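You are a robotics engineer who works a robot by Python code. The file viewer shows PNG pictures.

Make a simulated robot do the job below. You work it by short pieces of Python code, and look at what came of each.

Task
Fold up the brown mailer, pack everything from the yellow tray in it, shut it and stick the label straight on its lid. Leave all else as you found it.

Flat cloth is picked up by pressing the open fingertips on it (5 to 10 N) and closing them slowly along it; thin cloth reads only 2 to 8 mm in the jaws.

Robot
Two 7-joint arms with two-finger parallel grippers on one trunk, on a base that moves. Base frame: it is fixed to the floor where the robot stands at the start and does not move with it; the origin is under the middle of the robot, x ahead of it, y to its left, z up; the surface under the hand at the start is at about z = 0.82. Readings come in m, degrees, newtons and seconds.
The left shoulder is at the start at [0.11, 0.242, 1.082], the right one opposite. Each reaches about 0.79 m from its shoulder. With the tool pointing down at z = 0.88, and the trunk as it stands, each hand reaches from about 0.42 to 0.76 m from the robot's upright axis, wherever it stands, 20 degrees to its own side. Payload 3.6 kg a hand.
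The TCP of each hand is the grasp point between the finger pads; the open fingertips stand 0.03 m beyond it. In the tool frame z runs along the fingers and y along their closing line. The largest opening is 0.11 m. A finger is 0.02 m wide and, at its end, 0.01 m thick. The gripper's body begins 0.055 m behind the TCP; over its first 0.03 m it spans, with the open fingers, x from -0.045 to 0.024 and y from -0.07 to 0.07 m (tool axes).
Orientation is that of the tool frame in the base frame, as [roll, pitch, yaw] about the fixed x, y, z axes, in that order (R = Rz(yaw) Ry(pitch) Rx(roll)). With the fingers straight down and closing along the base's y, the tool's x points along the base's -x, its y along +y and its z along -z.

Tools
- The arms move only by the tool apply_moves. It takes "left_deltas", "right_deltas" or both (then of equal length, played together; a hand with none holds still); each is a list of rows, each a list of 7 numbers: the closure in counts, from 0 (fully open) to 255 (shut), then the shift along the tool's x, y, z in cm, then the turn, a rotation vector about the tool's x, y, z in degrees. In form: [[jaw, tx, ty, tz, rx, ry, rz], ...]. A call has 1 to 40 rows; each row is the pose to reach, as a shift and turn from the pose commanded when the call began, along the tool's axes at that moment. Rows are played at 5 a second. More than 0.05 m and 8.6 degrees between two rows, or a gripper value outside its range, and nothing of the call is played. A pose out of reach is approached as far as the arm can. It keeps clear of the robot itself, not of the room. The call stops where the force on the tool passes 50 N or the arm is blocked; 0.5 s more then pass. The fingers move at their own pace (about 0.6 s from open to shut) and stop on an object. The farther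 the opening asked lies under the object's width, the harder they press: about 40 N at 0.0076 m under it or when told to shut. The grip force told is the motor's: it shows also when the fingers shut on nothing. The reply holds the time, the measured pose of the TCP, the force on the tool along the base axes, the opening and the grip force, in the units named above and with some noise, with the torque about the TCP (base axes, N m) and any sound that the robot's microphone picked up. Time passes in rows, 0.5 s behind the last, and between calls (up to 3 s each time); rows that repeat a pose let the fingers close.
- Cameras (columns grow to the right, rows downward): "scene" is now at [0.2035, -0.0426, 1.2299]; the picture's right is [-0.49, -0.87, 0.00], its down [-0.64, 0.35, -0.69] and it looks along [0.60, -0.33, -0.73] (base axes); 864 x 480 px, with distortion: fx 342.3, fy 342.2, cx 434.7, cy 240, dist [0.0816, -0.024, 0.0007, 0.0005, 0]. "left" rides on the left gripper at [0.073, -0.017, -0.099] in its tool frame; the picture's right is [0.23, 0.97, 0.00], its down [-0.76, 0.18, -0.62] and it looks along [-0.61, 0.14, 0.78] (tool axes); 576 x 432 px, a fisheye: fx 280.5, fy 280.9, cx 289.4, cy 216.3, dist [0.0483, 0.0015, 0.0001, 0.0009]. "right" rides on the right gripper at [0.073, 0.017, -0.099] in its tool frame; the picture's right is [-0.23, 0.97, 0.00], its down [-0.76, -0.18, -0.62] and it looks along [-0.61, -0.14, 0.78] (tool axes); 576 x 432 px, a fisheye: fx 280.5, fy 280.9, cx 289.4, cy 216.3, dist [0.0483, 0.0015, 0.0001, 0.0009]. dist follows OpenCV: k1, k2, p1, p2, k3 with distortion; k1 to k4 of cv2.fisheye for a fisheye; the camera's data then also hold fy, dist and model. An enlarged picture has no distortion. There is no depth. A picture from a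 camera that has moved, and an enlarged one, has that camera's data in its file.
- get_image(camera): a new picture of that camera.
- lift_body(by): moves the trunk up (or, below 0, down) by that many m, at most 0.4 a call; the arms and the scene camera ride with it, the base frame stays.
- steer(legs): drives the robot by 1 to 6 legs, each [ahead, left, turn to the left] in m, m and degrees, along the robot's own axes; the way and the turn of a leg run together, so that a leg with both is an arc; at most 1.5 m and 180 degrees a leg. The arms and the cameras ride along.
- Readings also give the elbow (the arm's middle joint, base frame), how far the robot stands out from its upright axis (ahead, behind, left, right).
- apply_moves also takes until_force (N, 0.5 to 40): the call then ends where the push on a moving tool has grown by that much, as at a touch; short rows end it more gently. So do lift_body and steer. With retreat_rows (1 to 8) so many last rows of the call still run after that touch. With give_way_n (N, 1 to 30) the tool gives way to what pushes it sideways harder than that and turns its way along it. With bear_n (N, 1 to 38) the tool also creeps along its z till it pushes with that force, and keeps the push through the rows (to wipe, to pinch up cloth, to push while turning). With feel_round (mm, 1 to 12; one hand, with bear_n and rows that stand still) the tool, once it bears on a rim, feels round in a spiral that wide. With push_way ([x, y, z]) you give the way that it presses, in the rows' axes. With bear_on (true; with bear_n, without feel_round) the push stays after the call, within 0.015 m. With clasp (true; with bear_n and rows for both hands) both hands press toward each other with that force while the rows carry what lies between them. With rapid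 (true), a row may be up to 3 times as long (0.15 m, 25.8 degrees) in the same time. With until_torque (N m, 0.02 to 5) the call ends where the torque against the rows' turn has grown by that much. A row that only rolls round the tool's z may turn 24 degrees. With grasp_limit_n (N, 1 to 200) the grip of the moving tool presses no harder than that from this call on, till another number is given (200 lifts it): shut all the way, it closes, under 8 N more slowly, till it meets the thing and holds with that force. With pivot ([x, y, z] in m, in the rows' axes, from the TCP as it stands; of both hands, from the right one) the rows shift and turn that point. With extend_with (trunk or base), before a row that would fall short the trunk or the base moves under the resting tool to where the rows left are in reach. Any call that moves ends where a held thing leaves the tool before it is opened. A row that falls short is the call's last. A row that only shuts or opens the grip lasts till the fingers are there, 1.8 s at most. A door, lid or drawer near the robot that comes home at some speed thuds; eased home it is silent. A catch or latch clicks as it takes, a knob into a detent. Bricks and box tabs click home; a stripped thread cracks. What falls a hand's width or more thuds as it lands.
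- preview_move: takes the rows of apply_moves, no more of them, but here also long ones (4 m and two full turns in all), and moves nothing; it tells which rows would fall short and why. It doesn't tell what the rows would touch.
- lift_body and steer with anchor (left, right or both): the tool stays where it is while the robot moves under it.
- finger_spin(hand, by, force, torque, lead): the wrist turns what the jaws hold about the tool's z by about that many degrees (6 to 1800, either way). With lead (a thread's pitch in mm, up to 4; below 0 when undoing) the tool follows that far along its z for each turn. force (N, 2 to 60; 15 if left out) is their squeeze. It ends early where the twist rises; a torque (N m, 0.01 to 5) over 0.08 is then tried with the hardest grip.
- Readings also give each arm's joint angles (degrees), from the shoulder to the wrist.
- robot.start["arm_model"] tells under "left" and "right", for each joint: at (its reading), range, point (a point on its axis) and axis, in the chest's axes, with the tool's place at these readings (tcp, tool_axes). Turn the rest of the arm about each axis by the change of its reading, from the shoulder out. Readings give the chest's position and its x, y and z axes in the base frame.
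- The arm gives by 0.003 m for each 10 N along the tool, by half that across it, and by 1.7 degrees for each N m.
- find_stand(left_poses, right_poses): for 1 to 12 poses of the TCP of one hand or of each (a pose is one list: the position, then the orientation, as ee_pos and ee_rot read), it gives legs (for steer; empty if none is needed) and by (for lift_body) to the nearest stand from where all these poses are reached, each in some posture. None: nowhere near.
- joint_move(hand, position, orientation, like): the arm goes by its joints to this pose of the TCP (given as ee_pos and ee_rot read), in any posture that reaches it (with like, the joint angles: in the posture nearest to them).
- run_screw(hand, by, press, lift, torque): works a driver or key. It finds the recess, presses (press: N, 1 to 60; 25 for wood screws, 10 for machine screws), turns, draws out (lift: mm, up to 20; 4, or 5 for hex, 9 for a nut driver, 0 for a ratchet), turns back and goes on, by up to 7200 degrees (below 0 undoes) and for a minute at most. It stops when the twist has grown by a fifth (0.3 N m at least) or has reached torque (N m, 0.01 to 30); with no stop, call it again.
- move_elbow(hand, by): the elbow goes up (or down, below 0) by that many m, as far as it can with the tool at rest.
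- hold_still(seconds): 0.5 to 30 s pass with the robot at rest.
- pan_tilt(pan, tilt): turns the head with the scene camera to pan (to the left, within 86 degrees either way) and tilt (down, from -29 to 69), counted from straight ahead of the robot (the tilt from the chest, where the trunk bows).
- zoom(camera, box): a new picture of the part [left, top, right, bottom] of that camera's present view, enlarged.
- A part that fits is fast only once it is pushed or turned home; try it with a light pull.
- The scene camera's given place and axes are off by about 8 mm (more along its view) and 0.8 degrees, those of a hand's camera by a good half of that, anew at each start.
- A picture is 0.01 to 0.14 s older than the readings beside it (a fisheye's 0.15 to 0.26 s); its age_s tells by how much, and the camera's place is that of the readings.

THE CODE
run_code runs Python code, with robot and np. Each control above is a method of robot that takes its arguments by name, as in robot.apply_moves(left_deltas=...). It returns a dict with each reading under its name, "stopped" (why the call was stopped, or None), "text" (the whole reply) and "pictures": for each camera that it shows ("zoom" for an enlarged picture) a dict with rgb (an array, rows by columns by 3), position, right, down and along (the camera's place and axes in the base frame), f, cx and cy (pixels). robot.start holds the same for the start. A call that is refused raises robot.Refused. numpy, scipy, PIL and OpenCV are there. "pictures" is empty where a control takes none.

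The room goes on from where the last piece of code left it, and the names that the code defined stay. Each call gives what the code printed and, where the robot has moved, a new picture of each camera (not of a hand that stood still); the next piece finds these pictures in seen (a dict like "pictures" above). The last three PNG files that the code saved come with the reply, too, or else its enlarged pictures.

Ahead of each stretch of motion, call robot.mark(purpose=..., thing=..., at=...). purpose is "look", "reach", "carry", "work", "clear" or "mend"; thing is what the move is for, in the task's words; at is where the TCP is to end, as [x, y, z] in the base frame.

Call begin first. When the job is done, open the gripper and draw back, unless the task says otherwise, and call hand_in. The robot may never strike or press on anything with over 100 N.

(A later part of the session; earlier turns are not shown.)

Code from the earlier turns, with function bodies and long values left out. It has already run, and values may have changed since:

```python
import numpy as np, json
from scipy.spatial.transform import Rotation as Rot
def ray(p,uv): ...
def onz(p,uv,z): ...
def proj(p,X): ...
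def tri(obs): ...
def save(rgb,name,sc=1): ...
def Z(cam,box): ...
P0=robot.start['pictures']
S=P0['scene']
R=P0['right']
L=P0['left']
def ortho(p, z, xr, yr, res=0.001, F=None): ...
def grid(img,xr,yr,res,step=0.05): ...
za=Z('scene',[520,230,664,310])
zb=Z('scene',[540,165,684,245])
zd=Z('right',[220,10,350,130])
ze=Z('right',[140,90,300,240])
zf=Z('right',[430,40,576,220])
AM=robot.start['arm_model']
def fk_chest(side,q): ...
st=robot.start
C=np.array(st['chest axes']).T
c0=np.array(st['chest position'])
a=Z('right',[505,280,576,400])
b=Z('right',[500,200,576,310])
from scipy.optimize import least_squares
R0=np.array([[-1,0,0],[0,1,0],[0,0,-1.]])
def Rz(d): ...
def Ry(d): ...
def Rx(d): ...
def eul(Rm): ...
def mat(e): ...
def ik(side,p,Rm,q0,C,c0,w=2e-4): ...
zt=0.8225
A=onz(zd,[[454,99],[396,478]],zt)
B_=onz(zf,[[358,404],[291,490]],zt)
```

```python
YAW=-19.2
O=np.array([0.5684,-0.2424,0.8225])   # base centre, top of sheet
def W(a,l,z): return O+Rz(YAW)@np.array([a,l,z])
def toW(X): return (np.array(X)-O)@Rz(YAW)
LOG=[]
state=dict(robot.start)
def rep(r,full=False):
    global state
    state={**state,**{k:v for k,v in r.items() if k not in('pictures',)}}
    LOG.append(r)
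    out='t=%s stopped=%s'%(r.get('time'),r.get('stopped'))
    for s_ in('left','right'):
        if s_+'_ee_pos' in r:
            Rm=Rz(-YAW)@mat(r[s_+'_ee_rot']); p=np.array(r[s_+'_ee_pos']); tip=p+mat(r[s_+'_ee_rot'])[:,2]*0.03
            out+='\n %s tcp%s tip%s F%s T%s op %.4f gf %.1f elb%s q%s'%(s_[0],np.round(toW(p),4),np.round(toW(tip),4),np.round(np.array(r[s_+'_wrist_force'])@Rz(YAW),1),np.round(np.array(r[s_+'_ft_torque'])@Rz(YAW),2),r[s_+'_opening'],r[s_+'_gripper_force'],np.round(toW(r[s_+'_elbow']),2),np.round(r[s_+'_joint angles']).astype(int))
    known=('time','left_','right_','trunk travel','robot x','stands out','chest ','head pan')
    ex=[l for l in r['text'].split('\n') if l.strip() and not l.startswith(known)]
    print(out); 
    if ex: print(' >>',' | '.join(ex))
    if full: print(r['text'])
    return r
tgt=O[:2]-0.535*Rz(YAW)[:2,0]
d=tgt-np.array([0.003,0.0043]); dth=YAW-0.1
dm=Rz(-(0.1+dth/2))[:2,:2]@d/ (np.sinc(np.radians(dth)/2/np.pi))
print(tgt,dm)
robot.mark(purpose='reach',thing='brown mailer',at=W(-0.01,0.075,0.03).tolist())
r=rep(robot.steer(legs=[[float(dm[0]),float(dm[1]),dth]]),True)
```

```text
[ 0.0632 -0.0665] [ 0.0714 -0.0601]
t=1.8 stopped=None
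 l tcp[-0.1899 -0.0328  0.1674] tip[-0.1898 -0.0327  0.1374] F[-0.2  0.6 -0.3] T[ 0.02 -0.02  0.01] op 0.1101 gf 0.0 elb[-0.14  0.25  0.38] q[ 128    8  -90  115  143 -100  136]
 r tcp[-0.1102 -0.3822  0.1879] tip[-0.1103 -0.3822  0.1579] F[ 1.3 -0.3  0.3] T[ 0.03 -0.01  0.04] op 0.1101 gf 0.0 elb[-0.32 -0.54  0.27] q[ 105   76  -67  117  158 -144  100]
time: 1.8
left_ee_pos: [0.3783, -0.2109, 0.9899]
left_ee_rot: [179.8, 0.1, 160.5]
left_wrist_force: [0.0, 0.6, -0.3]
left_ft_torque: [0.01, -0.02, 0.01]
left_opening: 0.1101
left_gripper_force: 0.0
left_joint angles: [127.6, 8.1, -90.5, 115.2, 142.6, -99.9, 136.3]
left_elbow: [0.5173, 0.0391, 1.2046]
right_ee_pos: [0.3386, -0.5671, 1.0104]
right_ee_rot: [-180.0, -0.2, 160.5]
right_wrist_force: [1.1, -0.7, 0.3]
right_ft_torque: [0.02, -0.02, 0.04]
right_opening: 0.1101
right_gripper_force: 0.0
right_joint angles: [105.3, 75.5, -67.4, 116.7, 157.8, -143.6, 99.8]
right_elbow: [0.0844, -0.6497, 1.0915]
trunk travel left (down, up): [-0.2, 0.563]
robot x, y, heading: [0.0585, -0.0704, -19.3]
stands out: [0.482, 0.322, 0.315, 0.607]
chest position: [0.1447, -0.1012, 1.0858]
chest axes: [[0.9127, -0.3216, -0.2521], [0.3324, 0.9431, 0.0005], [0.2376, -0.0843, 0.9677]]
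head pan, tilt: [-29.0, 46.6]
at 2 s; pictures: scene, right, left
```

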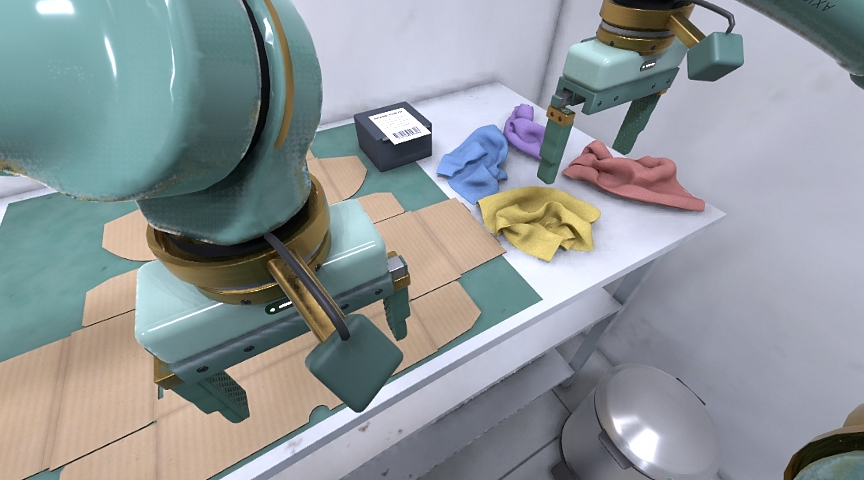

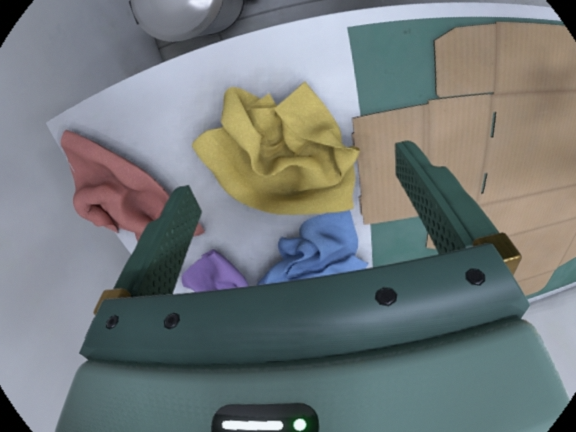

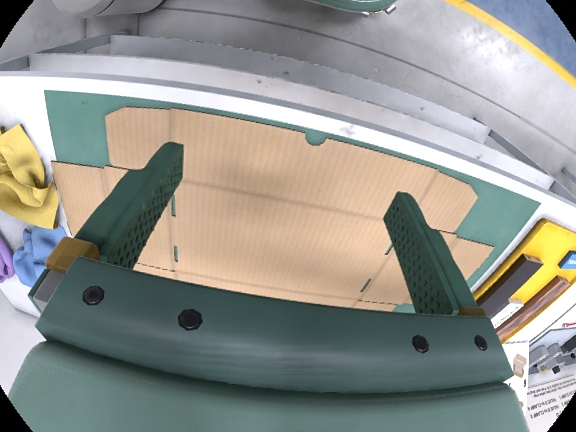

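```python
P1=dict(seen)
lab1=Z('scene',[325,85,469,181]); save(lab1['rgb'],'lab1.png',1.3)
l1a=Z('left',[90,90,230,230])
l1b=Z('left',[380,150,520,290])
l1c=Z('left',[270,100,360,190])
r1a=Z('right',[420,10,576,150])
robot.mark(purpose='look',thing='brown mailer')
r=rep(robot.pan_tilt(pan=0,tilt=43))
save(l1a['rgb'],'a.png');save(l1b['rgb'],'b.png')
```

```text
t=3.2 stopped=None
 l tcp[-0.191  -0.0334  0.1671] tip[-0.1909 -0.0333  0.1371] F[0.4 0.1 0. ] T[-0.01  0.02  0.04] op 0.1101 gf 0.1 elb[-0.14  0.25  0.38] q[ 128    8  -90  115  143 -100  136]
 r tcp[-0.1098 -0.3802  0.1876] tip[-0.1099 -0.3802  0.1576] F[-0.3  0.1 -0.3] T[-0.01 -0.06  0.02] op 0.1101 gf 0.0 elb[-0.32 -0.54  0.27] q[ 105   76  -67  117  158 -144  100]
at 3 s; pictures: scene, lab1.png, a.png, b.png
```

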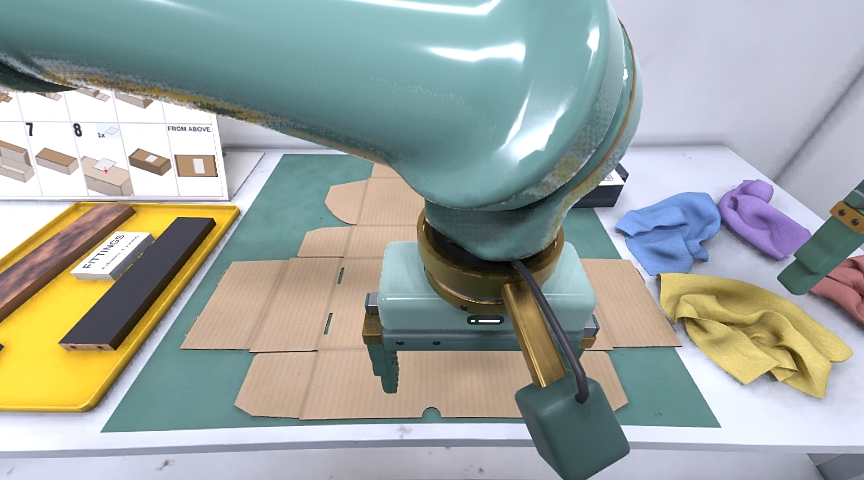

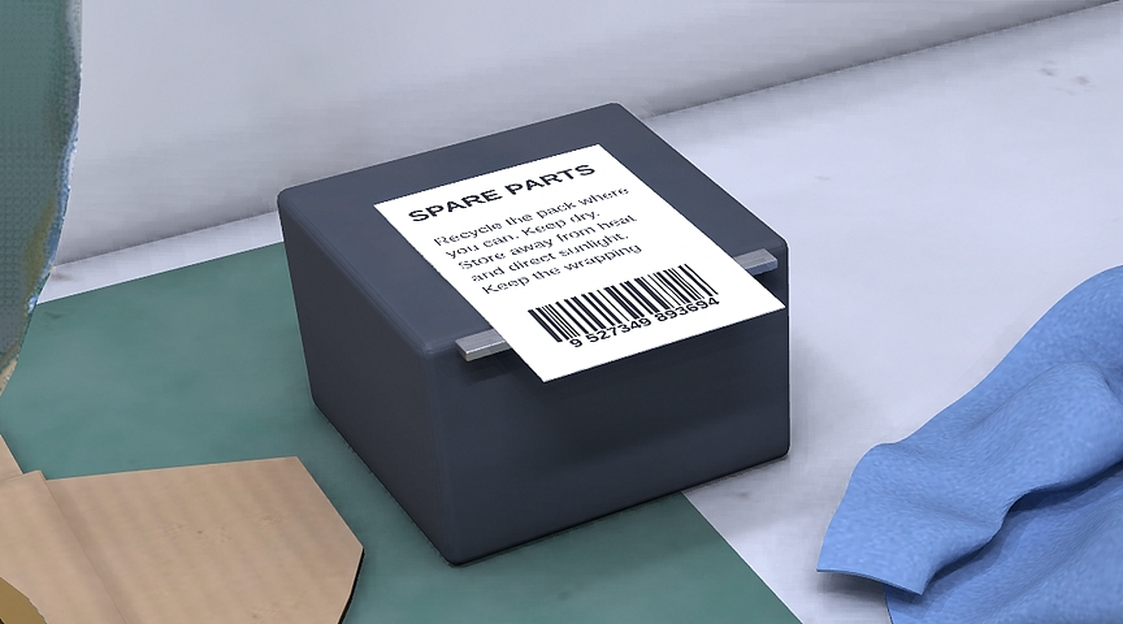

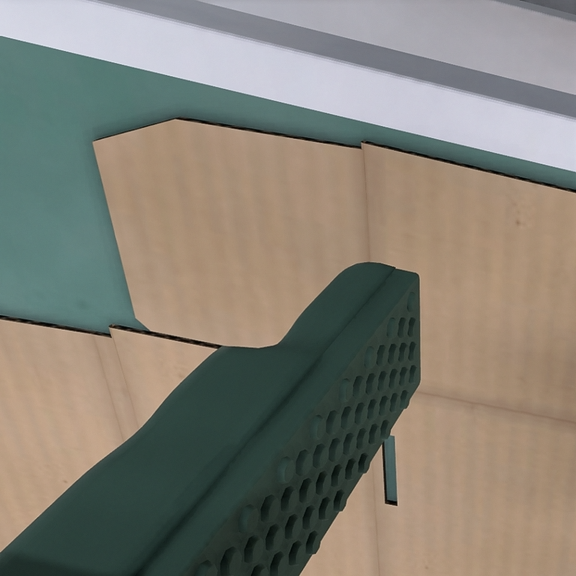

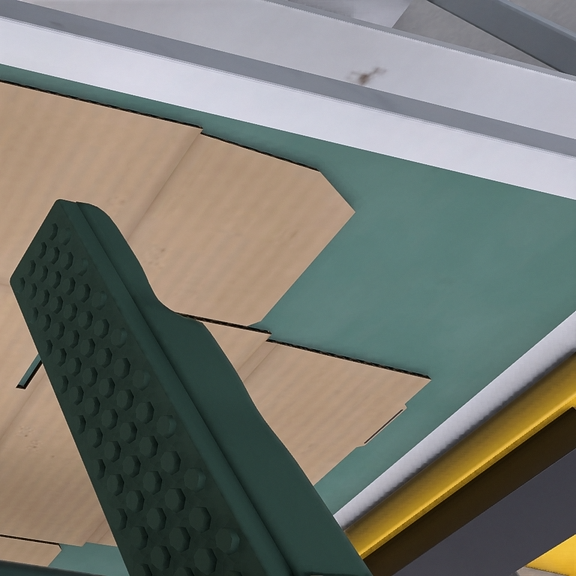

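```python
P2=dict(seen)
g=Z('scene',[0,80,230,208])
t2=Z('scene',[0,190,260,420])
s2a=Z('scene',[170,320,370,431])
```

```text
at 3 s; pictures: 028_zoom.png, 029_zoom.png, 030_zoom.png
```

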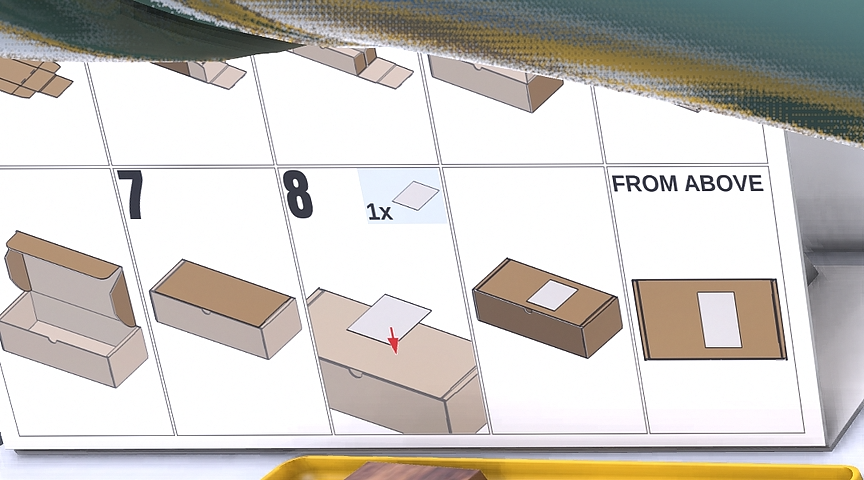

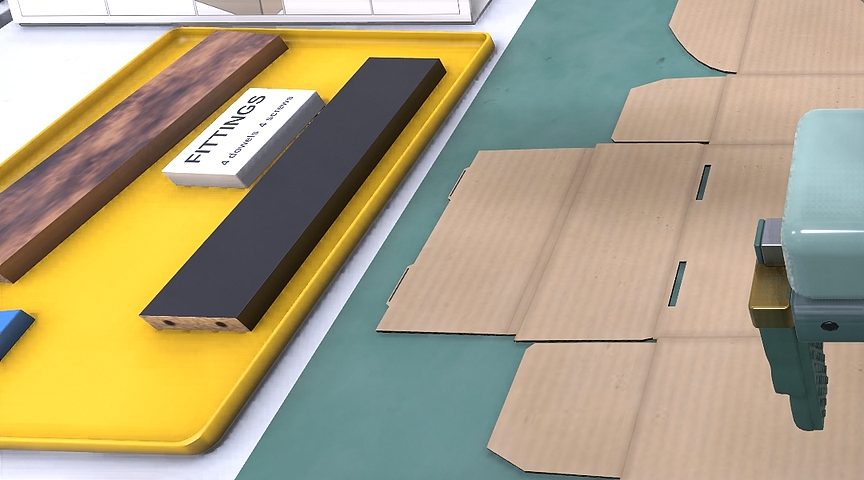

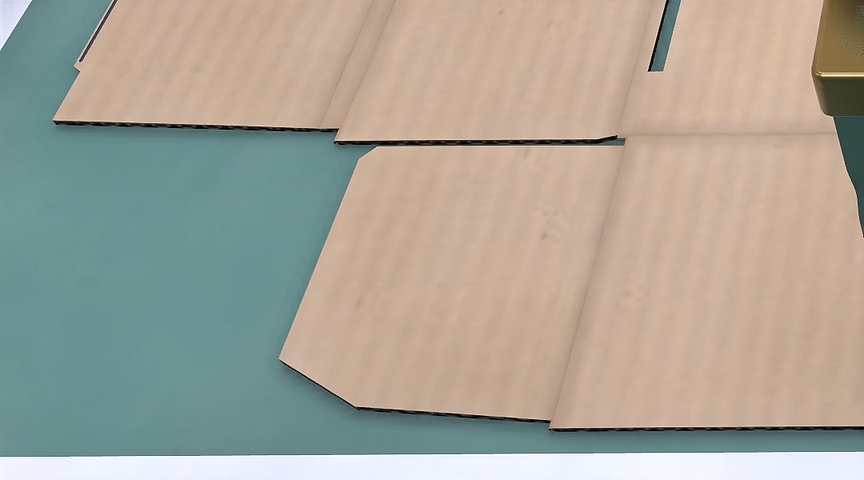

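```python
s2b=Z('scene',[200,160,420,290])
s2c=Z('scene',[560,330,740,440])
save(s2b['rgb'],'a.png');save(s2c['rgb'],'b.png');save(r1a['rgb'],'c.png')
```

```text
at 3 s; pictures: a.png, b.png, c.png
```

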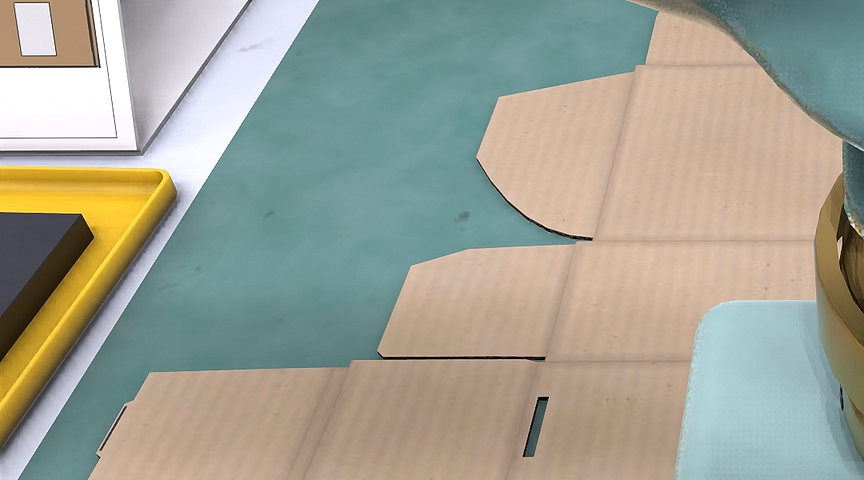

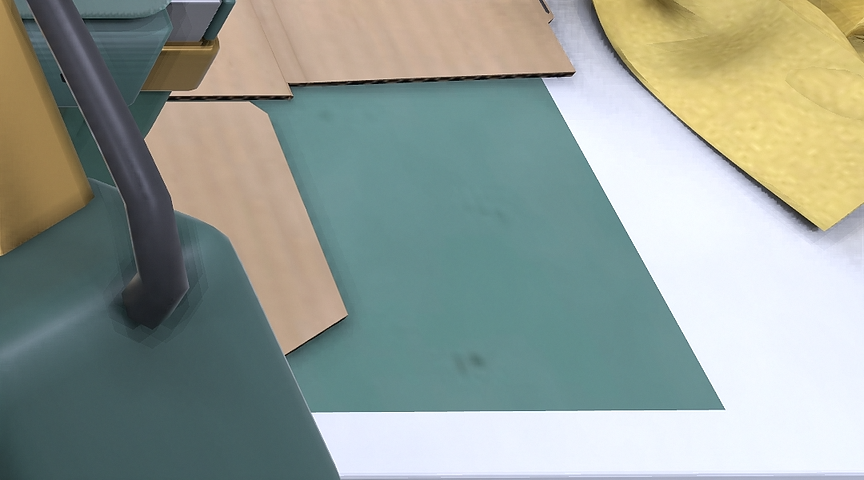

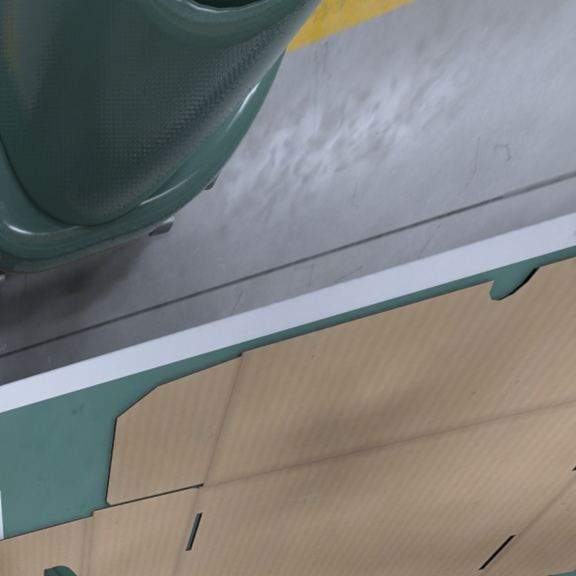

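```python
CAL={c:np.zeros(6) for c in('scene','left','right')}
def cal(p,cam,x=None):
    x=CAL[cam] if x is None else x
    Rc=np.stack([p['right'],p['down'],p['along']],1)
    u,_,vt=np.linalg.svd(Rc);Rc=u@vt
    Rn=Rc@Rot.from_rotvec(x[3:]).as_matrix()
    q=dict(p);q['position']=np.array(p['position'])+Rc@x[:3];q['right'],q['down'],q['along']=Rn.T
    return q
OBS=[]  # (name,cam,pic,uv)
def ob(cam,p,d):
    for k,v in d.items(): OBS.append((k,cam,p,np.array(v,float)))
ob('scene',za,dict(fwR=[246,389],eFR1=[443,338],eFR2=[513,282],eFR3=[404,107],eFR4=[385,99],stR=[426,87],inR=[713,27],bFR=[114,128],slR=[60,69]))
ob('right',zd,dict(fwR=[454,99],eFR1=[220,98],eFR2=[109,152],eFR3=[112,421],eFR4=[127,439],stR=[76,441],bFR=[396,478],slR=[403,562]))
ob('right',ze,dict(stR=[340,83],inR=[54,75]))
ob('scene',zb,dict(inR=[598,416]))
ob('right',zf,dict(fwL=[358,404],eFL2=[414,434],inL=[423,511],matL=[555,424],eFL1=[405,417],fwR=[44,361]))
ob('left',l1a,dict(fwR=[362,141],eFR1=[176,118],eFR2=[92,142],stR=[109,324]))
ob('left',l1b,dict(fwL=[203,128],eFL1=[320,170],eFL2=[355,211],inL=[432,377],stL=[271,333]))
ob('scene',s2a,dict(fwL=[549,428],eFL1=[358,407],eFL2=[279,358],inL=[53,120],stL=[334,141],bFL=[625,136]))
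ob('scene',s2c,dict(eFR2=[347,316],inR=[575,71],stR=[292,95],matR=[725,409],eFR3=[268,113],eFR4=[251,101]))
ob('right',r1a,dict(fwR=[242,352],eFR1=[158,385],eFR2=[117,418],stR=[92,512],bFR=[204,486]))
ob('scene',S,dict(matR=[671,283]));ob('right',R,dict(matR=[156,13]));ob('left',L,dict(matL=[379,258]))
ob('left',P1['left'],dict(matR=[45,90],matL=[541,204]));ob('right',P1['right'],dict(matR=[348,27],inR=[353,117]))
ob('scene',P1['scene'],dict(matR=[542,299],inR=[507,253]));ob('scene',P2['scene'],dict(matL=[101,432]))
# fingertip pad corners, in nominal camera frame
def toolcam(side):
    p=P0[side];Rt=mat(robot.start[side+'_ee_rot']);t=np.array(robot.start[side+'_ee_pos'])
    return Rt.T@(p['position']-t),Rt.T@np.stack([p['right'],p['down'],p['along']],1)
print(toolcam('left'),toolcam('right'))
```

```text
(array([ 0.0744, -0.0173, -0.1009]), array([[ 0.2281, -0.762 , -0.6061],
       [ 0.9737,  0.1795,  0.1407],
       [ 0.0016, -0.6222,  0.7828]])) (array([ 0.0726,  0.016 , -0.098 ]), array([[-0.2295, -0.7614, -0.6063],
       [ 0.9734, -0.1799, -0.1425],
       [-0.0007, -0.6229,  0.7823]]))
at 3 s; pictures: none, as the robot has not moved
```

```python
for i in range(3):
    r=robot.get_image(camera='left');p=r['pictures']['left'];print(p['position'],p['along'],[ (k,v) for k,v in r.items() if k not in('pictures','text')])
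NOM={'left':(np.array([0.073,-0.017,-0.099]),np.array([[0.2278,0.9737,0],[-0.762,0.1783,-0.6225],[-0.6061,0.1418,0.7826]]).T),
     'right':(np.array([0.073,0.017,-0.099]),np.array([[-0.2278,0.9737,0],[-0.762,-0.1783,-0.6225],[-0.6061,-0.1418,0.7826]]).T)}
def toolpose(p,side):
    Rc=np.stack([p['right'],p['down'],p['along']],1)
    Rt=Rot.from_matrix(Rc@NOM[side][1].T).as_matrix()
    return np.array(p['position'])-Rt@NOM[side][0],Rt
FIX=[]
def fix(cam,p,side_pic,side,d):
    t,Rt=toolpose(side_pic,side)
    for loc,uv in d: FIX.append((cam,p,t+Rt@np.array(loc),np.array(uv,float)))
fix('left',l1a,P1['left'],'left',[((0.01,-0.055,0.03),(419,273)),((-0.01,-0.055,0.03),(421,385))])
fix('left',l1b,P1['left'],'left',[((0.01,0.055,0.03),(57,200)),((-0.01,0.055,0.03),(10,280))])
fix('right',ze,R,'right',[((0.01,-0.055,0.03),(214,376)),((-0.01,-0.055,0.03),(262,462))])
fix('right',zf,R,'right',[((0.01,0.055,0.03),(113,497)),((-0.01,0.055,0.03),(111,528))])
for cam,p,X,uv in FIX: print(cam,proj(p,X)[0],uv,p['f'])
def bundle(zprior=None):
    names=sorted({o[0] for o in OBS}); X0=[]
    for n in names:
        o=[(cal(p,c),uv) for k,c,p,uv in OBS if k==n]
        X0.append(tri(o)[0] if len(o)>1 else onz(o[0][0],o[0][1],O[2])[0])
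    cams=list(CAL)
    def f(x):
        cs={c:x[6*i:6*i+6] for i,c in enumerate(cams)};Xs=dict(zip(names,x[18:].reshape(-1,3)));res=[]
        for k,c,p,uv in OBS:
            q=cal(p,c,cs[c]);dist=np.linalg.norm(Xs[k]-q['position'])
            sg=np.hypot(1.2,p['f']*0.0005/dist)
            res+=list((proj(q,Xs[k])[0]-uv)/sg)
        for c,p,X,uv in FIX:
            q=cal(p,c,cs[c]);dist=np.linalg.norm(X-q['position']);res+=list((proj(q,X)[0]-uv)/np.hypot(1.2,p['f']*0.0007/dist))
        for c in cams:
            s=1 if c=='scene' else 0.55
            res+=list(cs[c][:3]/(0.005*s))+list(cs[c][3:]/(np.radians(0.5)*s))
        for n in names:
            if zprior and n in zprior: res.append((Xs[n][2]-zprior[n][0])/zprior[n][1])
            else: res.append((Xs[n][2]-O[2])/0.1)
        return np.array(res)
    r=least_squares(f,np.r_[np.concatenate([CAL[c] for c in cams]),np.ravel(X0)],loss='soft_l1',x_scale=0.001)
    for i,c in enumerate(cams): CAL[c]=r.x[6*i:6*i+6];print(c,CAL[c][:3]*1000,np.degrees(CAL[c][3:]))
    print('rms',np.sqrt(np.mean(f(r.x)**2)))
    return dict(zip(names,r.x[18:].reshape(-1,3)))
XS=bundle()
for k,v in XS.items(): print(k,toW(v))
```

```text
[ 0.3034 -0.203   1.0889] [ 0.6201 -0.0677 -0.7816] [('stopped', None), ('taken', '')]
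[ 0.3034 -0.203   1.0889] [ 0.6201 -0.0677 -0.7816] [('stopped', None), ('taken', '')]
[ 0.3034 -0.203   1.0889] [ 0.6201 -0.0677 -0.7816] [('stopped', None), ('taken', '')]
left [432.4384 256.1885] [419. 273.] 845.9
left [433.0093 365.0966] [421. 385.] 845.9
left [ 32.2759 169.2237] [ 57. 200.] 802.7
left [-12.8667 252.8325] [ 10. 280.] 802.7
right [214.7769 362.2511] [214. 376.] 872.9
right [263.8745 453.179 ] [262. 462.] 872.9
right [107.1034 492.932 ] [113. 497.] 266.2
right [106.9251 527.207 ] [111. 528.] 266.2
scene [3.0735 4.1063 7.6257] [ 0.2929 -0.2871  0.0493]
left [-1.1012 -5.283   8.8708] [ 0.0242  0.0429 -0.5589]
right [-1.526  -1.9632  2.0189] [ 0.008   0.0682 -0.1562]
rms 0.5761306871082607
bFL [-0.0842  0.1424  0.    ]
bFR [-0.0835 -0.1486 -0.0008]
eFL1 [-0.1612  0.1929 -0.0003]
eFL2 [-0.1484  0.219  -0.0012]
eFR1 [-0.1596 -0.2007 -0.0011]
eFR2 [-0.147  -0.2256 -0.0014]
eFR3 [-0.0897 -0.2253 -0.0005]
eFR4 [-0.0858 -0.2217 -0.0005]
fwL [-0.1657  0.1425 -0.0025]
fwR [-0.165  -0.1493 -0.0018]
inL [-0.0774  0.3174 -0.002 ]
inR [-0.0763 -0.3214 -0.001 ]
matL [-0.1715  0.3474 -0.0044]
matR [-0.1698 -0.3122 -0.0034]
slR [-0.0606 -0.1427 -0.0016]
stL [-0.0838  0.2302 -0.0028]
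stR [-0.0831 -0.2354 -0.0023]
at 3 s; pictures: none, as the robot has not moved
```

```python
from scipy.interpolate import CubicSpline, PchipInterpolator
from scipy.spatial.transform import Slerp, RotationSpline
O=W(0,-0.003,-0.0015); YAW=-19.1
def orthoW(p,cam,z=0,ar=(-0.22,0.42),lr=(-0.42,0.42),res=0.0008,step=0.05):
    img=ortho(cal(p,cam),z,ar,lr,res,F=lambda X:O+X@Rz(YAW).T)
    return grid(img,ar,lr,res,step)
def onW(p,cam,uv,z=0): return toW(onz(cal(p,cam),uv,O[2]+z))
def prW(p,cam,X): return proj(cal(p,cam),O+np.atleast_2d(X)@Rz(YAW).T)
print('back',onW(s2b,'scene',[[352,360],[545,358],[577,240],[593,238],[636,66],[499,97],[477,157],[411,266],[378,351],[469,249],[657,13],[538,397],[548,397],[523,457],[533,457],[149,373]]))
print('edge',onW(s2c,'scene',[[600,474]],-0.002))
CMD={}
def actual(side):
    p=robot.get_image(camera=side)['pictures'][side]
    t,Rt=toolpose(p,side); return t,Rt
def sync(side,F=None):
    t,Rt=actual(side)
    if F is not None:
        f=Rt.T@np.array(F); t=t-Rt@(f*np.array([0.00015,0.00015,0.0003]))
    CMD[side]=[CMD.get(side,[0])[0],t,Rt]
def tipW(side):
    j,t,Rt=CMD[side]; return toW(t+Rt[:,2]*0.03), Rz(-YAW)@Rt@R0.T
def jw(op): return float(np.clip(255*(1-op/0.11),0,255))
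I3=np.eye(3)
def rows_of(side,seq):
    j0,t0,Rt0=CMD[side];rows=[]
    for j,tip,Rw in seq:
        Rb=Rz(YAW)@Rw@R0; t=W(*tip)-Rb[:,2]*0.03
        rows.append([float(j)]+list(map(float,Rt0.T@(t-t0)*100))+list(map(float,np.degrees(Rot.from_matrix(Rt0.T@Rb).as_rotvec()))))
    return rows
def dense(side,vias,start=None):
    if start is None:
        tp,Rw=tipW(side); start=(CMD[side][0],tp,Rw)
    V=[start]+list(vias)
    P=np.array([v[1] for v in V],float);RR=Rot.from_matrix([v[2] for v in V]);J=np.array([v[0] for v in V],float)
    d=np.maximum(np.linalg.norm(np.diff(P,axis=0),axis=1),np.degrees((RR[1:]*RR[:-1].inv()).magnitude())*0.003)+1e-4
    s=np.r_[0,np.cumsum(d)];u=np.linspace(0,s[-1],400)
    Pp=PchipInterpolator(s,P)(u); Rr=Slerp(s,RR)(u); Jj=np.interp(u,s,J)
    return Jj,Pp,Rr
def path(side,vias,v=0.2,w=36,n=None,start=None,ease=2):
    Jj,Pp,Rr=dense(side,vias,start)
    tcp=Pp-0.03*Rr.apply([0,0,-1])
    dt=np.maximum(np.linalg.norm(np.diff(tcp,axis=0),axis=1)/v,np.degrees((Rr[1:]*Rr[:-1].inv()).magnitude())/w)+1e-9
    T=np.r_[0,np.cumsum(dt)]
    if n is None: n=max(2,int(np.ceil(T[-1]*5))+ease)
    k=np.arange(n)+0.5; e=max(ease,1e-6)
    sp=np.minimum(1,np.minimum(k,n-k)/e); tt=np.cumsum(sp)/sp.sum()*T[-1]
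    ii=np.interp(tt,T,np.arange(len(T)))
    sl=Slerp(np.arange(len(T)),Rr)
    return [(np.interp(i,np.arange(len(T)),Jj),np.array([np.interp(i,np.arange(len(T)),Pp[:,c]) for c in range(3)]),sl(min(i,len(T)-1)).as_matrix()) for i in ii]
def both(vl,vr,**k):
    n=max(len(path('left',vl,**k)),len(path('right',vr,**k)))
    return path('left',vl,n=n,**k),path('right',vr,n=n,**k)
def args(left,right):
    a={}
    if left is not None and right is not None:
        n=max(len(left),len(right)); left=left+[left[-1]]*(n-len(left)); right=right+[right[-1]]*(n-len(right))
    if left is not None: a['left_deltas']=rows_of('left',left)
    if right is not None: a['right_deltas']=rows_of('right',right)
    return a
def pv(left=None,right=None):
    r=robot.preview_move(**args(left,right)); print('PV',len(left or right),r['text']); return r
def go(left=None,right=None,**k):
    r=rep(robot.apply_moves(**args(left,right),**k))
    for side,seq in(('left',left),('right',right)):
        if seq is None: continue
        j,tip,Rw=seq[-1];Rb=Rz(YAW)@Rw@R0
        CMD[side]=[j,W(*tip)-Rb[:,2]*0.03,Rb]
        if r['stopped'] or 'bear_n' in k or 'give_way_n' in k or 'short' in r['text']:
            sync(side,r[side+'_wrist_force'])
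            if r['stopped'] and len({s[0] for s in seq})>1: CMD[side][0]=jw(r[side+'_opening'])
        t,Rt=actual(side); print('   cam tip',side,toW(t+Rt[:,2]*0.03),'cmd',tipW(side)[0],'rot',np.round(np.degrees(Rot.from_matrix(Rz(-YAW)@Rt@R0.T).as_rotvec()),1))
    return r
def mark(purpose,thing,seq):
    j,tip,Rw=seq[-1];Rb=Rz(YAW)@Rw@R0
    robot.mark(purpose=purpose,thing=thing,at=[round(float(x),4) for x in W(*tip)-Rb[:,2]*0.03])
for s_ in('left','right'): sync(s_); print(tipW(s_))
sl,sr=both([(200,(-0.04,0.065,0.07),I3),(255,(-0.01,0.075,0.008),I3)],[(200,(-0.172,-0.11,0.07),Ry(1)),(255,(-0.179,-0.075,0.008),Ry(2))])
pv(sl,sr)
save(orthoW(P2['scene'],'scene'),'a.png')
```

```text
back [[ 0.0827  0.2331  0.    ]
 [ 0.0834  0.1464  0.    ]
 [ 0.1656  0.1463 -0.    ]
 [ 0.1671  0.1386  0.    ]
 [ 0.3246  0.1391  0.    ]
 [ 0.2927  0.213   0.    ]
 [ 0.2353  0.2122  0.    ]
 [ 0.1466  0.2238  0.    ]
 [ 0.0883  0.223   0.    ]
 [ 0.1591  0.1985  0.    ]
 [ 0.3854  0.1345  0.    ]
 [ 0.0595  0.1449  0.    ]
 [ 0.0595  0.1405 -0.    ]
 [ 0.0256  0.1445 -0.    ]
 [ 0.0256  0.1403  0.    ]
 [ 0.0752  0.3212  0.    ]]
edge [[-0.1853 -0.2698 -0.002 ]]
(array([-0.19  , -0.0298,  0.139 ]), array([[ 1.    ,  0.0048, -0.0017],
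       [-0.0048,  1.    ,  0.    ],
       [ 0.0017, -0.    ,  1.    ]]))
(array([-0.1108, -0.3785,  0.1588]), array([[ 1.    ,  0.0024, -0.0001],
       [-0.0024,  1.    ,  0.0009],
       [ 0.0001, -0.0009,  1.    ]]))
PV 12 every row is in reach
at 3 s; pictures: scene, a.png
```

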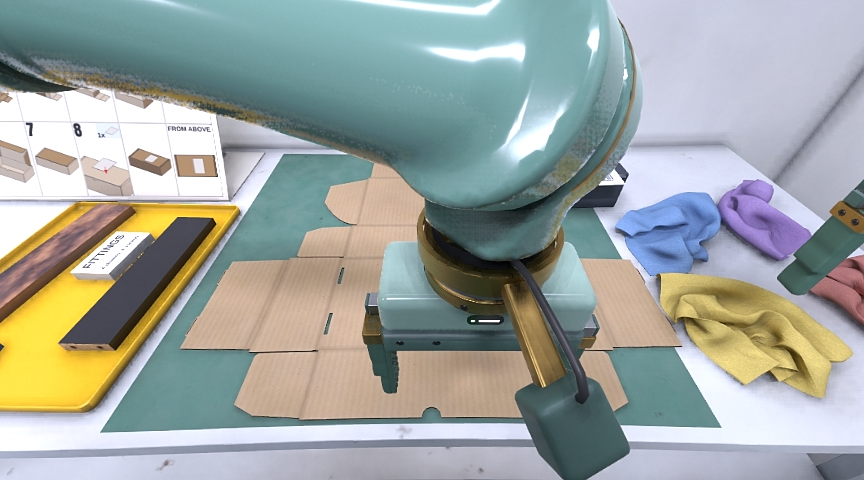

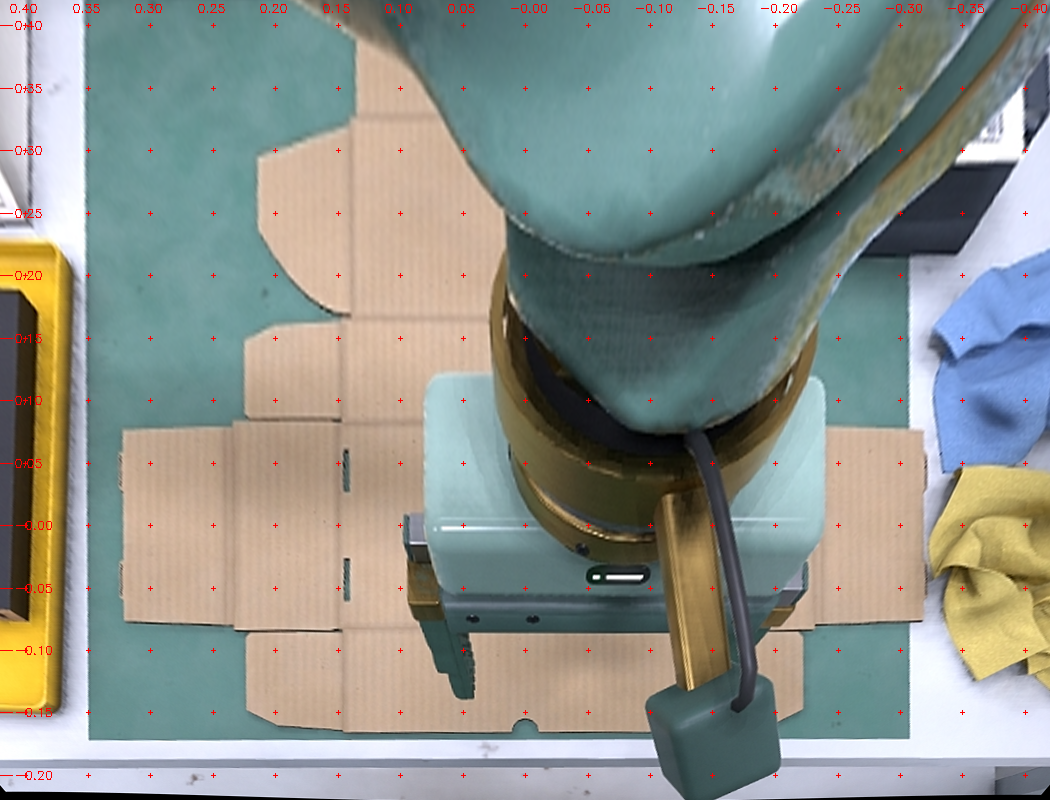

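```python
mark('reach','brown mailer',sr)
r=go(sl,sr)
zz=Z('right',[220,110,380,270])
```

```text
t=6.6 stopped=None
 l tcp[-0.0122  0.0741  0.0369] tip[-0.0123  0.0741  0.0069] F[-0.  -0.2 -0.1] T[-0.06 -0.01  0.04] op 0.0000 gf 30.4 elb[-0.13  0.34  0.26] q[ 104   24  -95   95  121 -103  104]
 r tcp[-0.1769 -0.0769  0.04  ] tip[-0.178  -0.0767  0.01  ] F[0.2 0.4 0.2] T[-0.05 -0.02  0.02] op 0.0000 gf 30.8 elb[-0.15 -0.36  0.2 ] q[  91   28  -84  130  124 -119  141]
 >> left joints allow a turn about the tool's z of: [300.0, -100.0] | right joints allow a turn about the tool's z of: [40.0, -340.0]
   cam tip left [-0.0125  0.0744  0.0081] cmd [-0.01   0.075  0.008] rot [0.  0.1 0. ]
   cam tip right [-0.1775 -0.0747  0.0099] cmd [-0.179 -0.075  0.008] rot [0.2 2.2 0. ]
at 7 s; pictures: scene, right, left, 043_zoom.png
```

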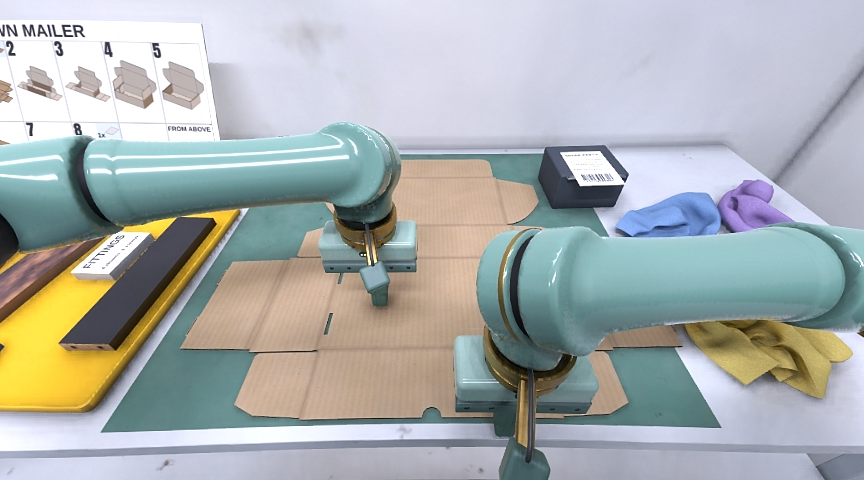

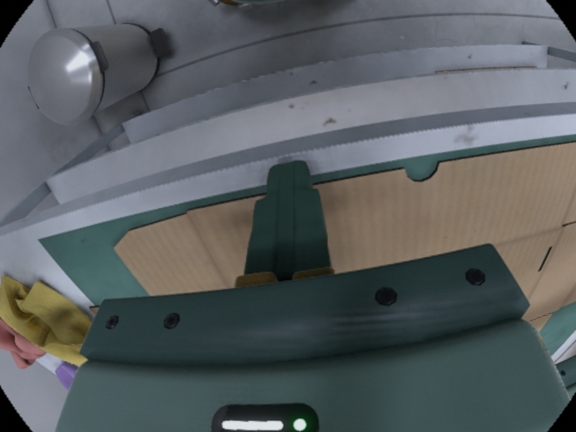

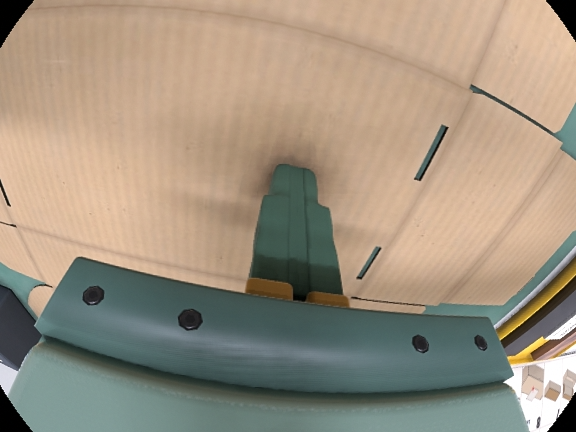

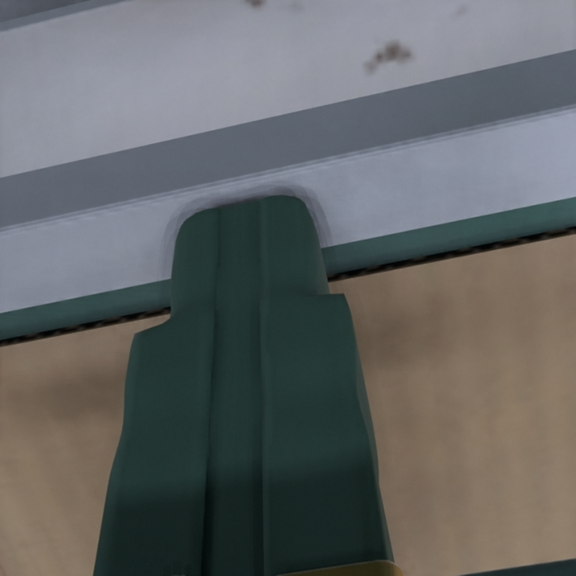

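```python
P3=dict(seen)
print(onW(zz,'right',[[10,344],[150,316],[345,278],[570,233]]))
g=Z('scene',[0,20,216,140])
lab3=Z('scene',[515,130,659,210])
lid3=Z('scene',[390,145,560,240])
tp,Rw=tipW('left')
seq=[(255,tp+[0,0,-0.004],Rw),(255,tp+[0,0,-0.007],Rw),(255,tp+[0,0,-0.008],Rw),(255,tp+[0,0,-0.008],Rw)]
mark('work','brown mailer',seq)
r=go(left=seq,bear_n=18,bear_on=True)
```

```text
[[-0.1653 -0.1224  0.    ]
 [-0.1654 -0.0965  0.    ]
 [-0.1654 -0.0623  0.    ]
 [-0.1656 -0.0252  0.    ]]
t=7.6 stopped=None
 l tcp[-0.0131  0.0737  0.0315] tip[-0.0131  0.0737  0.0015] F[-2.8  3.  19.3] T[0.13 0.02 0.  ] op 0.0000 gf 31.1 elb[-0.13  0.34  0.25] q[ 103   24  -95   95  120 -102  104]
 r tcp[-0.1784 -0.0757  0.0391] tip[-0.1795 -0.0756  0.0091] F[ 0.5 -0.7  1.2] T[-0.01 -0.03 -0.05] op 0.0000 gf 30.6 elb[-0.15 -0.36  0.2 ] q[  91   28  -84  130  123 -119  141]
 >> left joints allow a turn about the tool's z of: [300.0, -100.0]
   cam tip left [-0.0148  0.0736  0.0025] cmd [-0.0143  0.0731 -0.0033] rot [-0.  -0.1  0. ]
at 8 s; pictures: scene, left, 045_zoom.png, 046_zoom.png, 047_zoom.png
```

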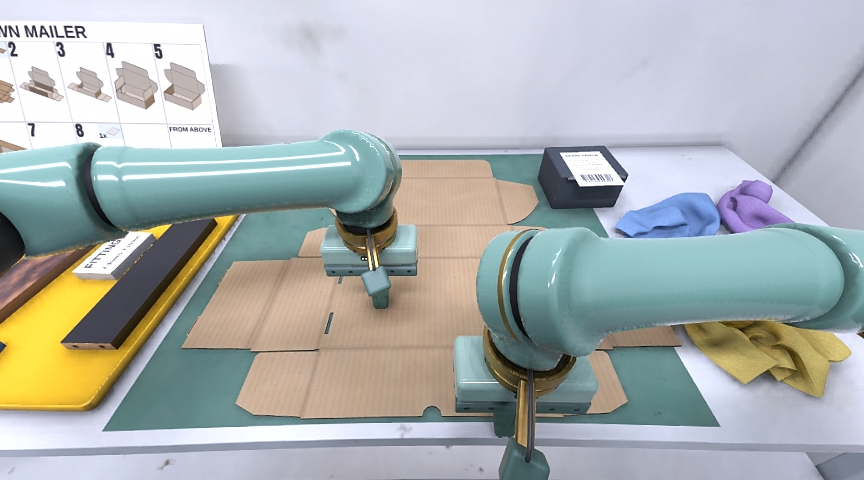

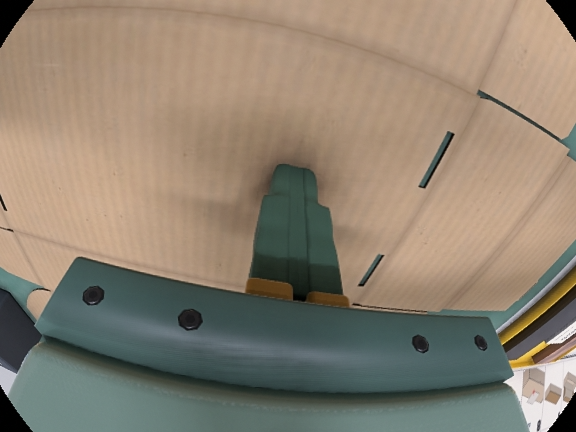

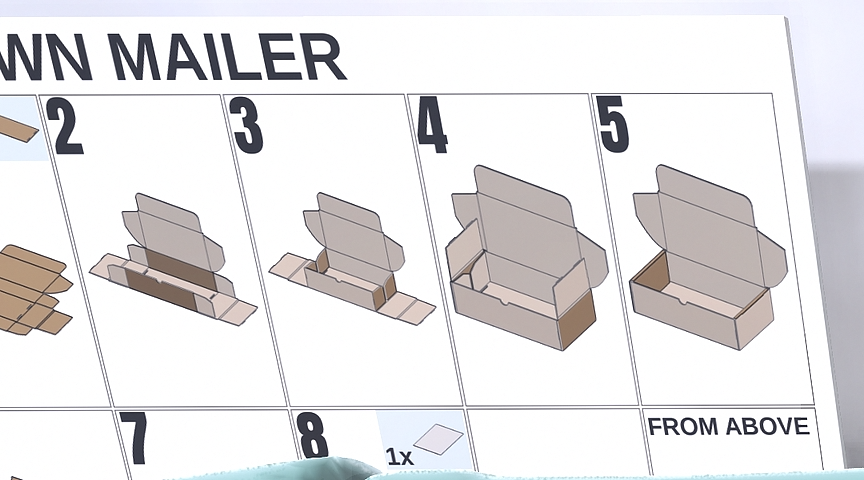

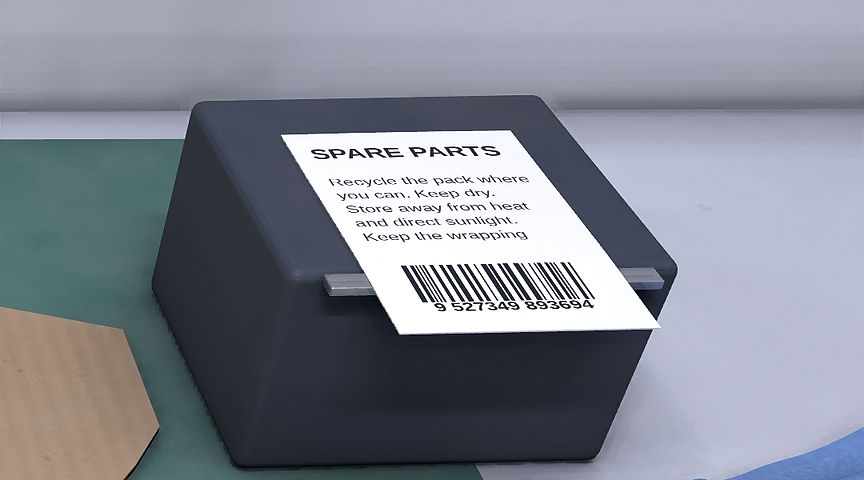

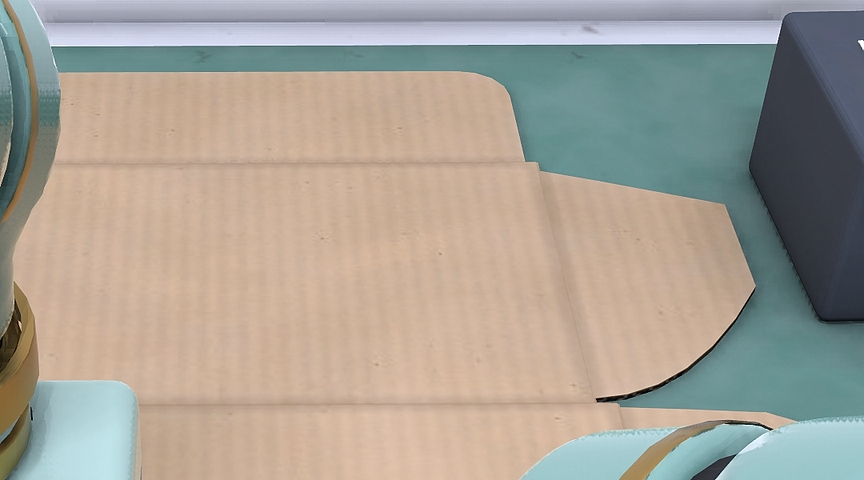

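```python
zz=Z('right',[220,110,380,270])
def edge_pts(p,cols,r0,r1):
    g=p['rgb'].astype(float); m=g[...,0]-g[...,1]   # brown minus green
    out=[]
    for c in cols:
        col=g[r0:r1,c-2:c+3].mean((1,2)); i=np.argmin(col); j=i+np.argmax(np.diff(col[i:i+14]))
        out.append([c,r0+j+0.5])
    return out
e=edge_pts(zz,[10,60,100],290,380)+edge_pts(zz,[380,470,570],210,300)
print(e);print(onW(zz,'right',e))
t,Rt=actual('right');print(toW(t+Rt[:,2]*0.03))
```

```text
[[10, np.float64(352.5)], [60, np.float64(342.5)], [100, np.float64(335.5)], [380, np.float64(280.5)], [470, np.float64(262.5)], [570, np.float64(243.5)]]
[[-0.166  -0.1248  0.    ]
 [-0.1661 -0.1153  0.    ]
 [-0.1659 -0.1079  0.    ]
 [-0.166  -0.058   0.    ]
 [-0.1661 -0.0429  0.    ]
 [-0.166  -0.0265  0.    ]]
[-0.1805 -0.0761  0.0107]
at 8 s; pictures: 052_zoom.png
```

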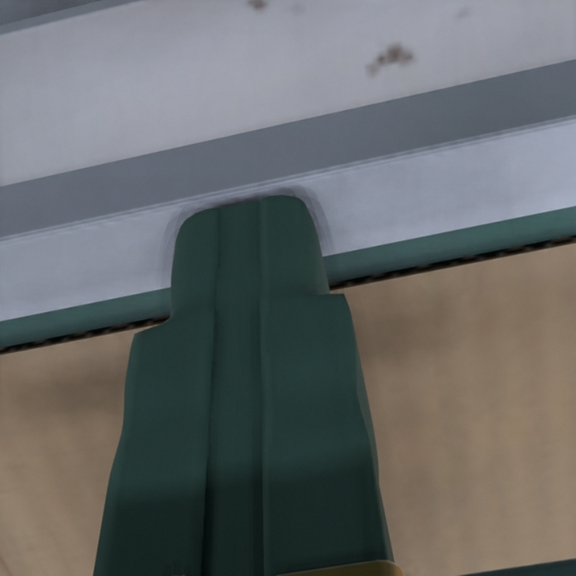

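```python
sync('right'); tp,Rw=tipW('right')
seq=[(255,tp+[0.0003,0,-0.004],Rw),(255,tp+[0.0006,0,-0.007],Rw),(255,tp+[0.001,0,-0.008],Rw),(255,tp+[0.001,0,-0.008],Rw),(255,tp+[0.002,0,-0.008],Rw),(255,tp+[0.0035,0,-0.008],Rw),(255,tp+[0.005,0,-0.008],Rw),(255,tp+[0.0055,0,-0.008],Rw)]
mark('reach','front wall of the brown mailer',seq)
r=go(right=seq,bear_n=2)
zz=Z('right',[220,110,380,270])
```

```text
t=9.7 stopped=None
 l tcp[-0.0129  0.0737  0.0316] tip[-0.0128  0.0736  0.0016] F[ 0.2  2.8 19.5] T[0.12 0.09 0.03] op 0.0000 gf 31.2 elb[-0.13  0.34  0.25] q[ 103   24  -95   95  119 -102  104]
 r tcp[-0.1756 -0.0754  0.0292] tip[-0.1768 -0.0753 -0.0008] F[-5.  -1.3  4.1] T[-0.    0.1   0.02] op 0.0000 gf 31.3 elb[-0.15 -0.36  0.19] q[  90   28  -84  128  122 -119  140]
 >> right joints allow a turn about the tool's z of: [40.0, -340.0]
   cam tip right [-0.1768 -0.0752 -0.001 ] cmd [-0.1761 -0.075  -0.0022] rot [ 0.1  2.4 -0. ]
at 10 s; pictures: scene, right, 058_zoom.png
```

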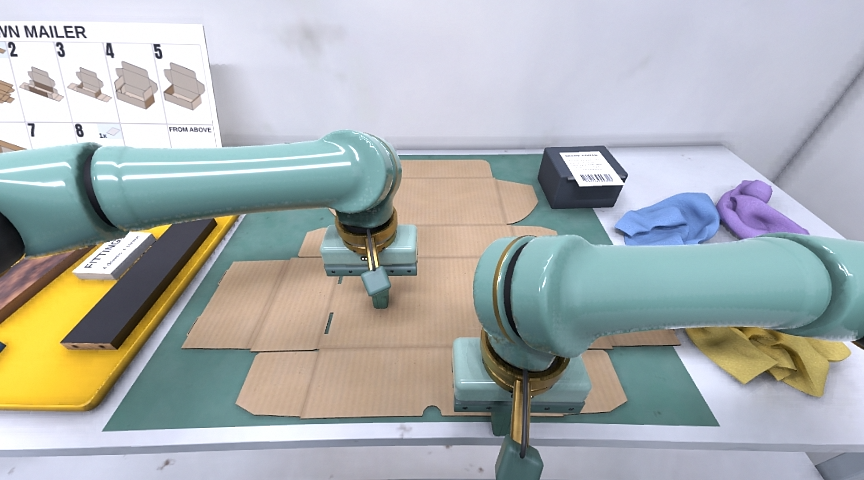

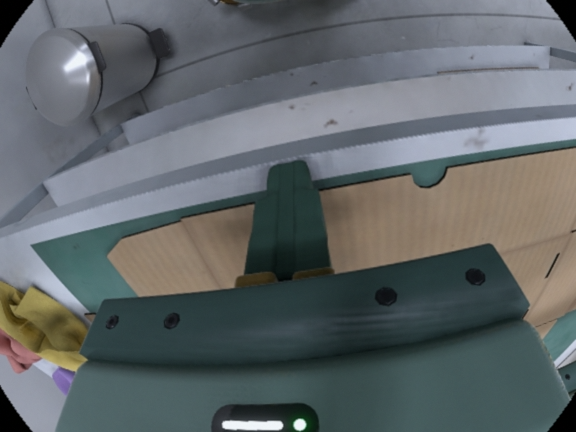

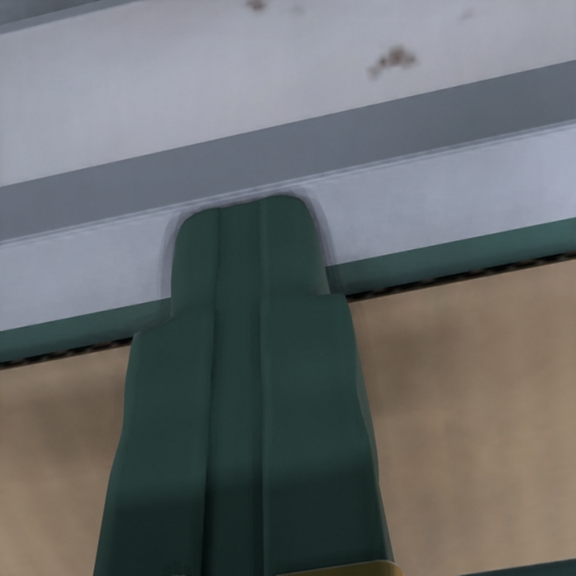

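```python
tp,Rw=tipW('right')
c0_=tp+Rw@np.array([0.01,0,0]); rr=0.082
seq=[]
for th,ln in [(1.5,2.4),(4,2),(8,0),(13,-3),(19,-6),(25,-9),(31,-12),(35,-14)]:
    c=c0_+[rr*(1-np.cos(np.radians(th))),0,rr*np.sin(np.radians(th))]
    seq.append((255,c-Ry(ln)@np.array([0.01,0,0]),Ry(ln)))
mark('work','front wall of the brown mailer',seq)
pv(right=seq)
r=go(right=seq,bear_n=4,push_way=[-1,0,0])
```

```text
PV 8 every row is in reach
t=11.8 stopped=None
 l tcp[-0.0125  0.0735  0.0316] tip[-0.0125  0.0734  0.0016] F[-2.1  3.  18.6] T[0.08 0.09 0.1 ] op 0.0000 gf 30.8 elb[-0.13  0.34  0.25] q[ 103   24  -95   95  120 -102  104]
 r tcp[-0.1618 -0.0755  0.0732] tip[-0.1543 -0.0756  0.0442] F[-0.1 -0.1  0.6] T[-0.03 -0.01 -0.02] op 0.0000 gf 31.0 elb[-0.14 -0.35  0.24] q[ 100   26  -87  136  117 -122  151]
 >> right joints allow a turn about the tool's z of: [30.0, -340.0]
   cam tip right [-0.1552 -0.0752  0.0442] cmd [-0.1551 -0.0752  0.044 ] rot [ -0.2 -14.4   0. ]
at 12 s; pictures: scene, right
```

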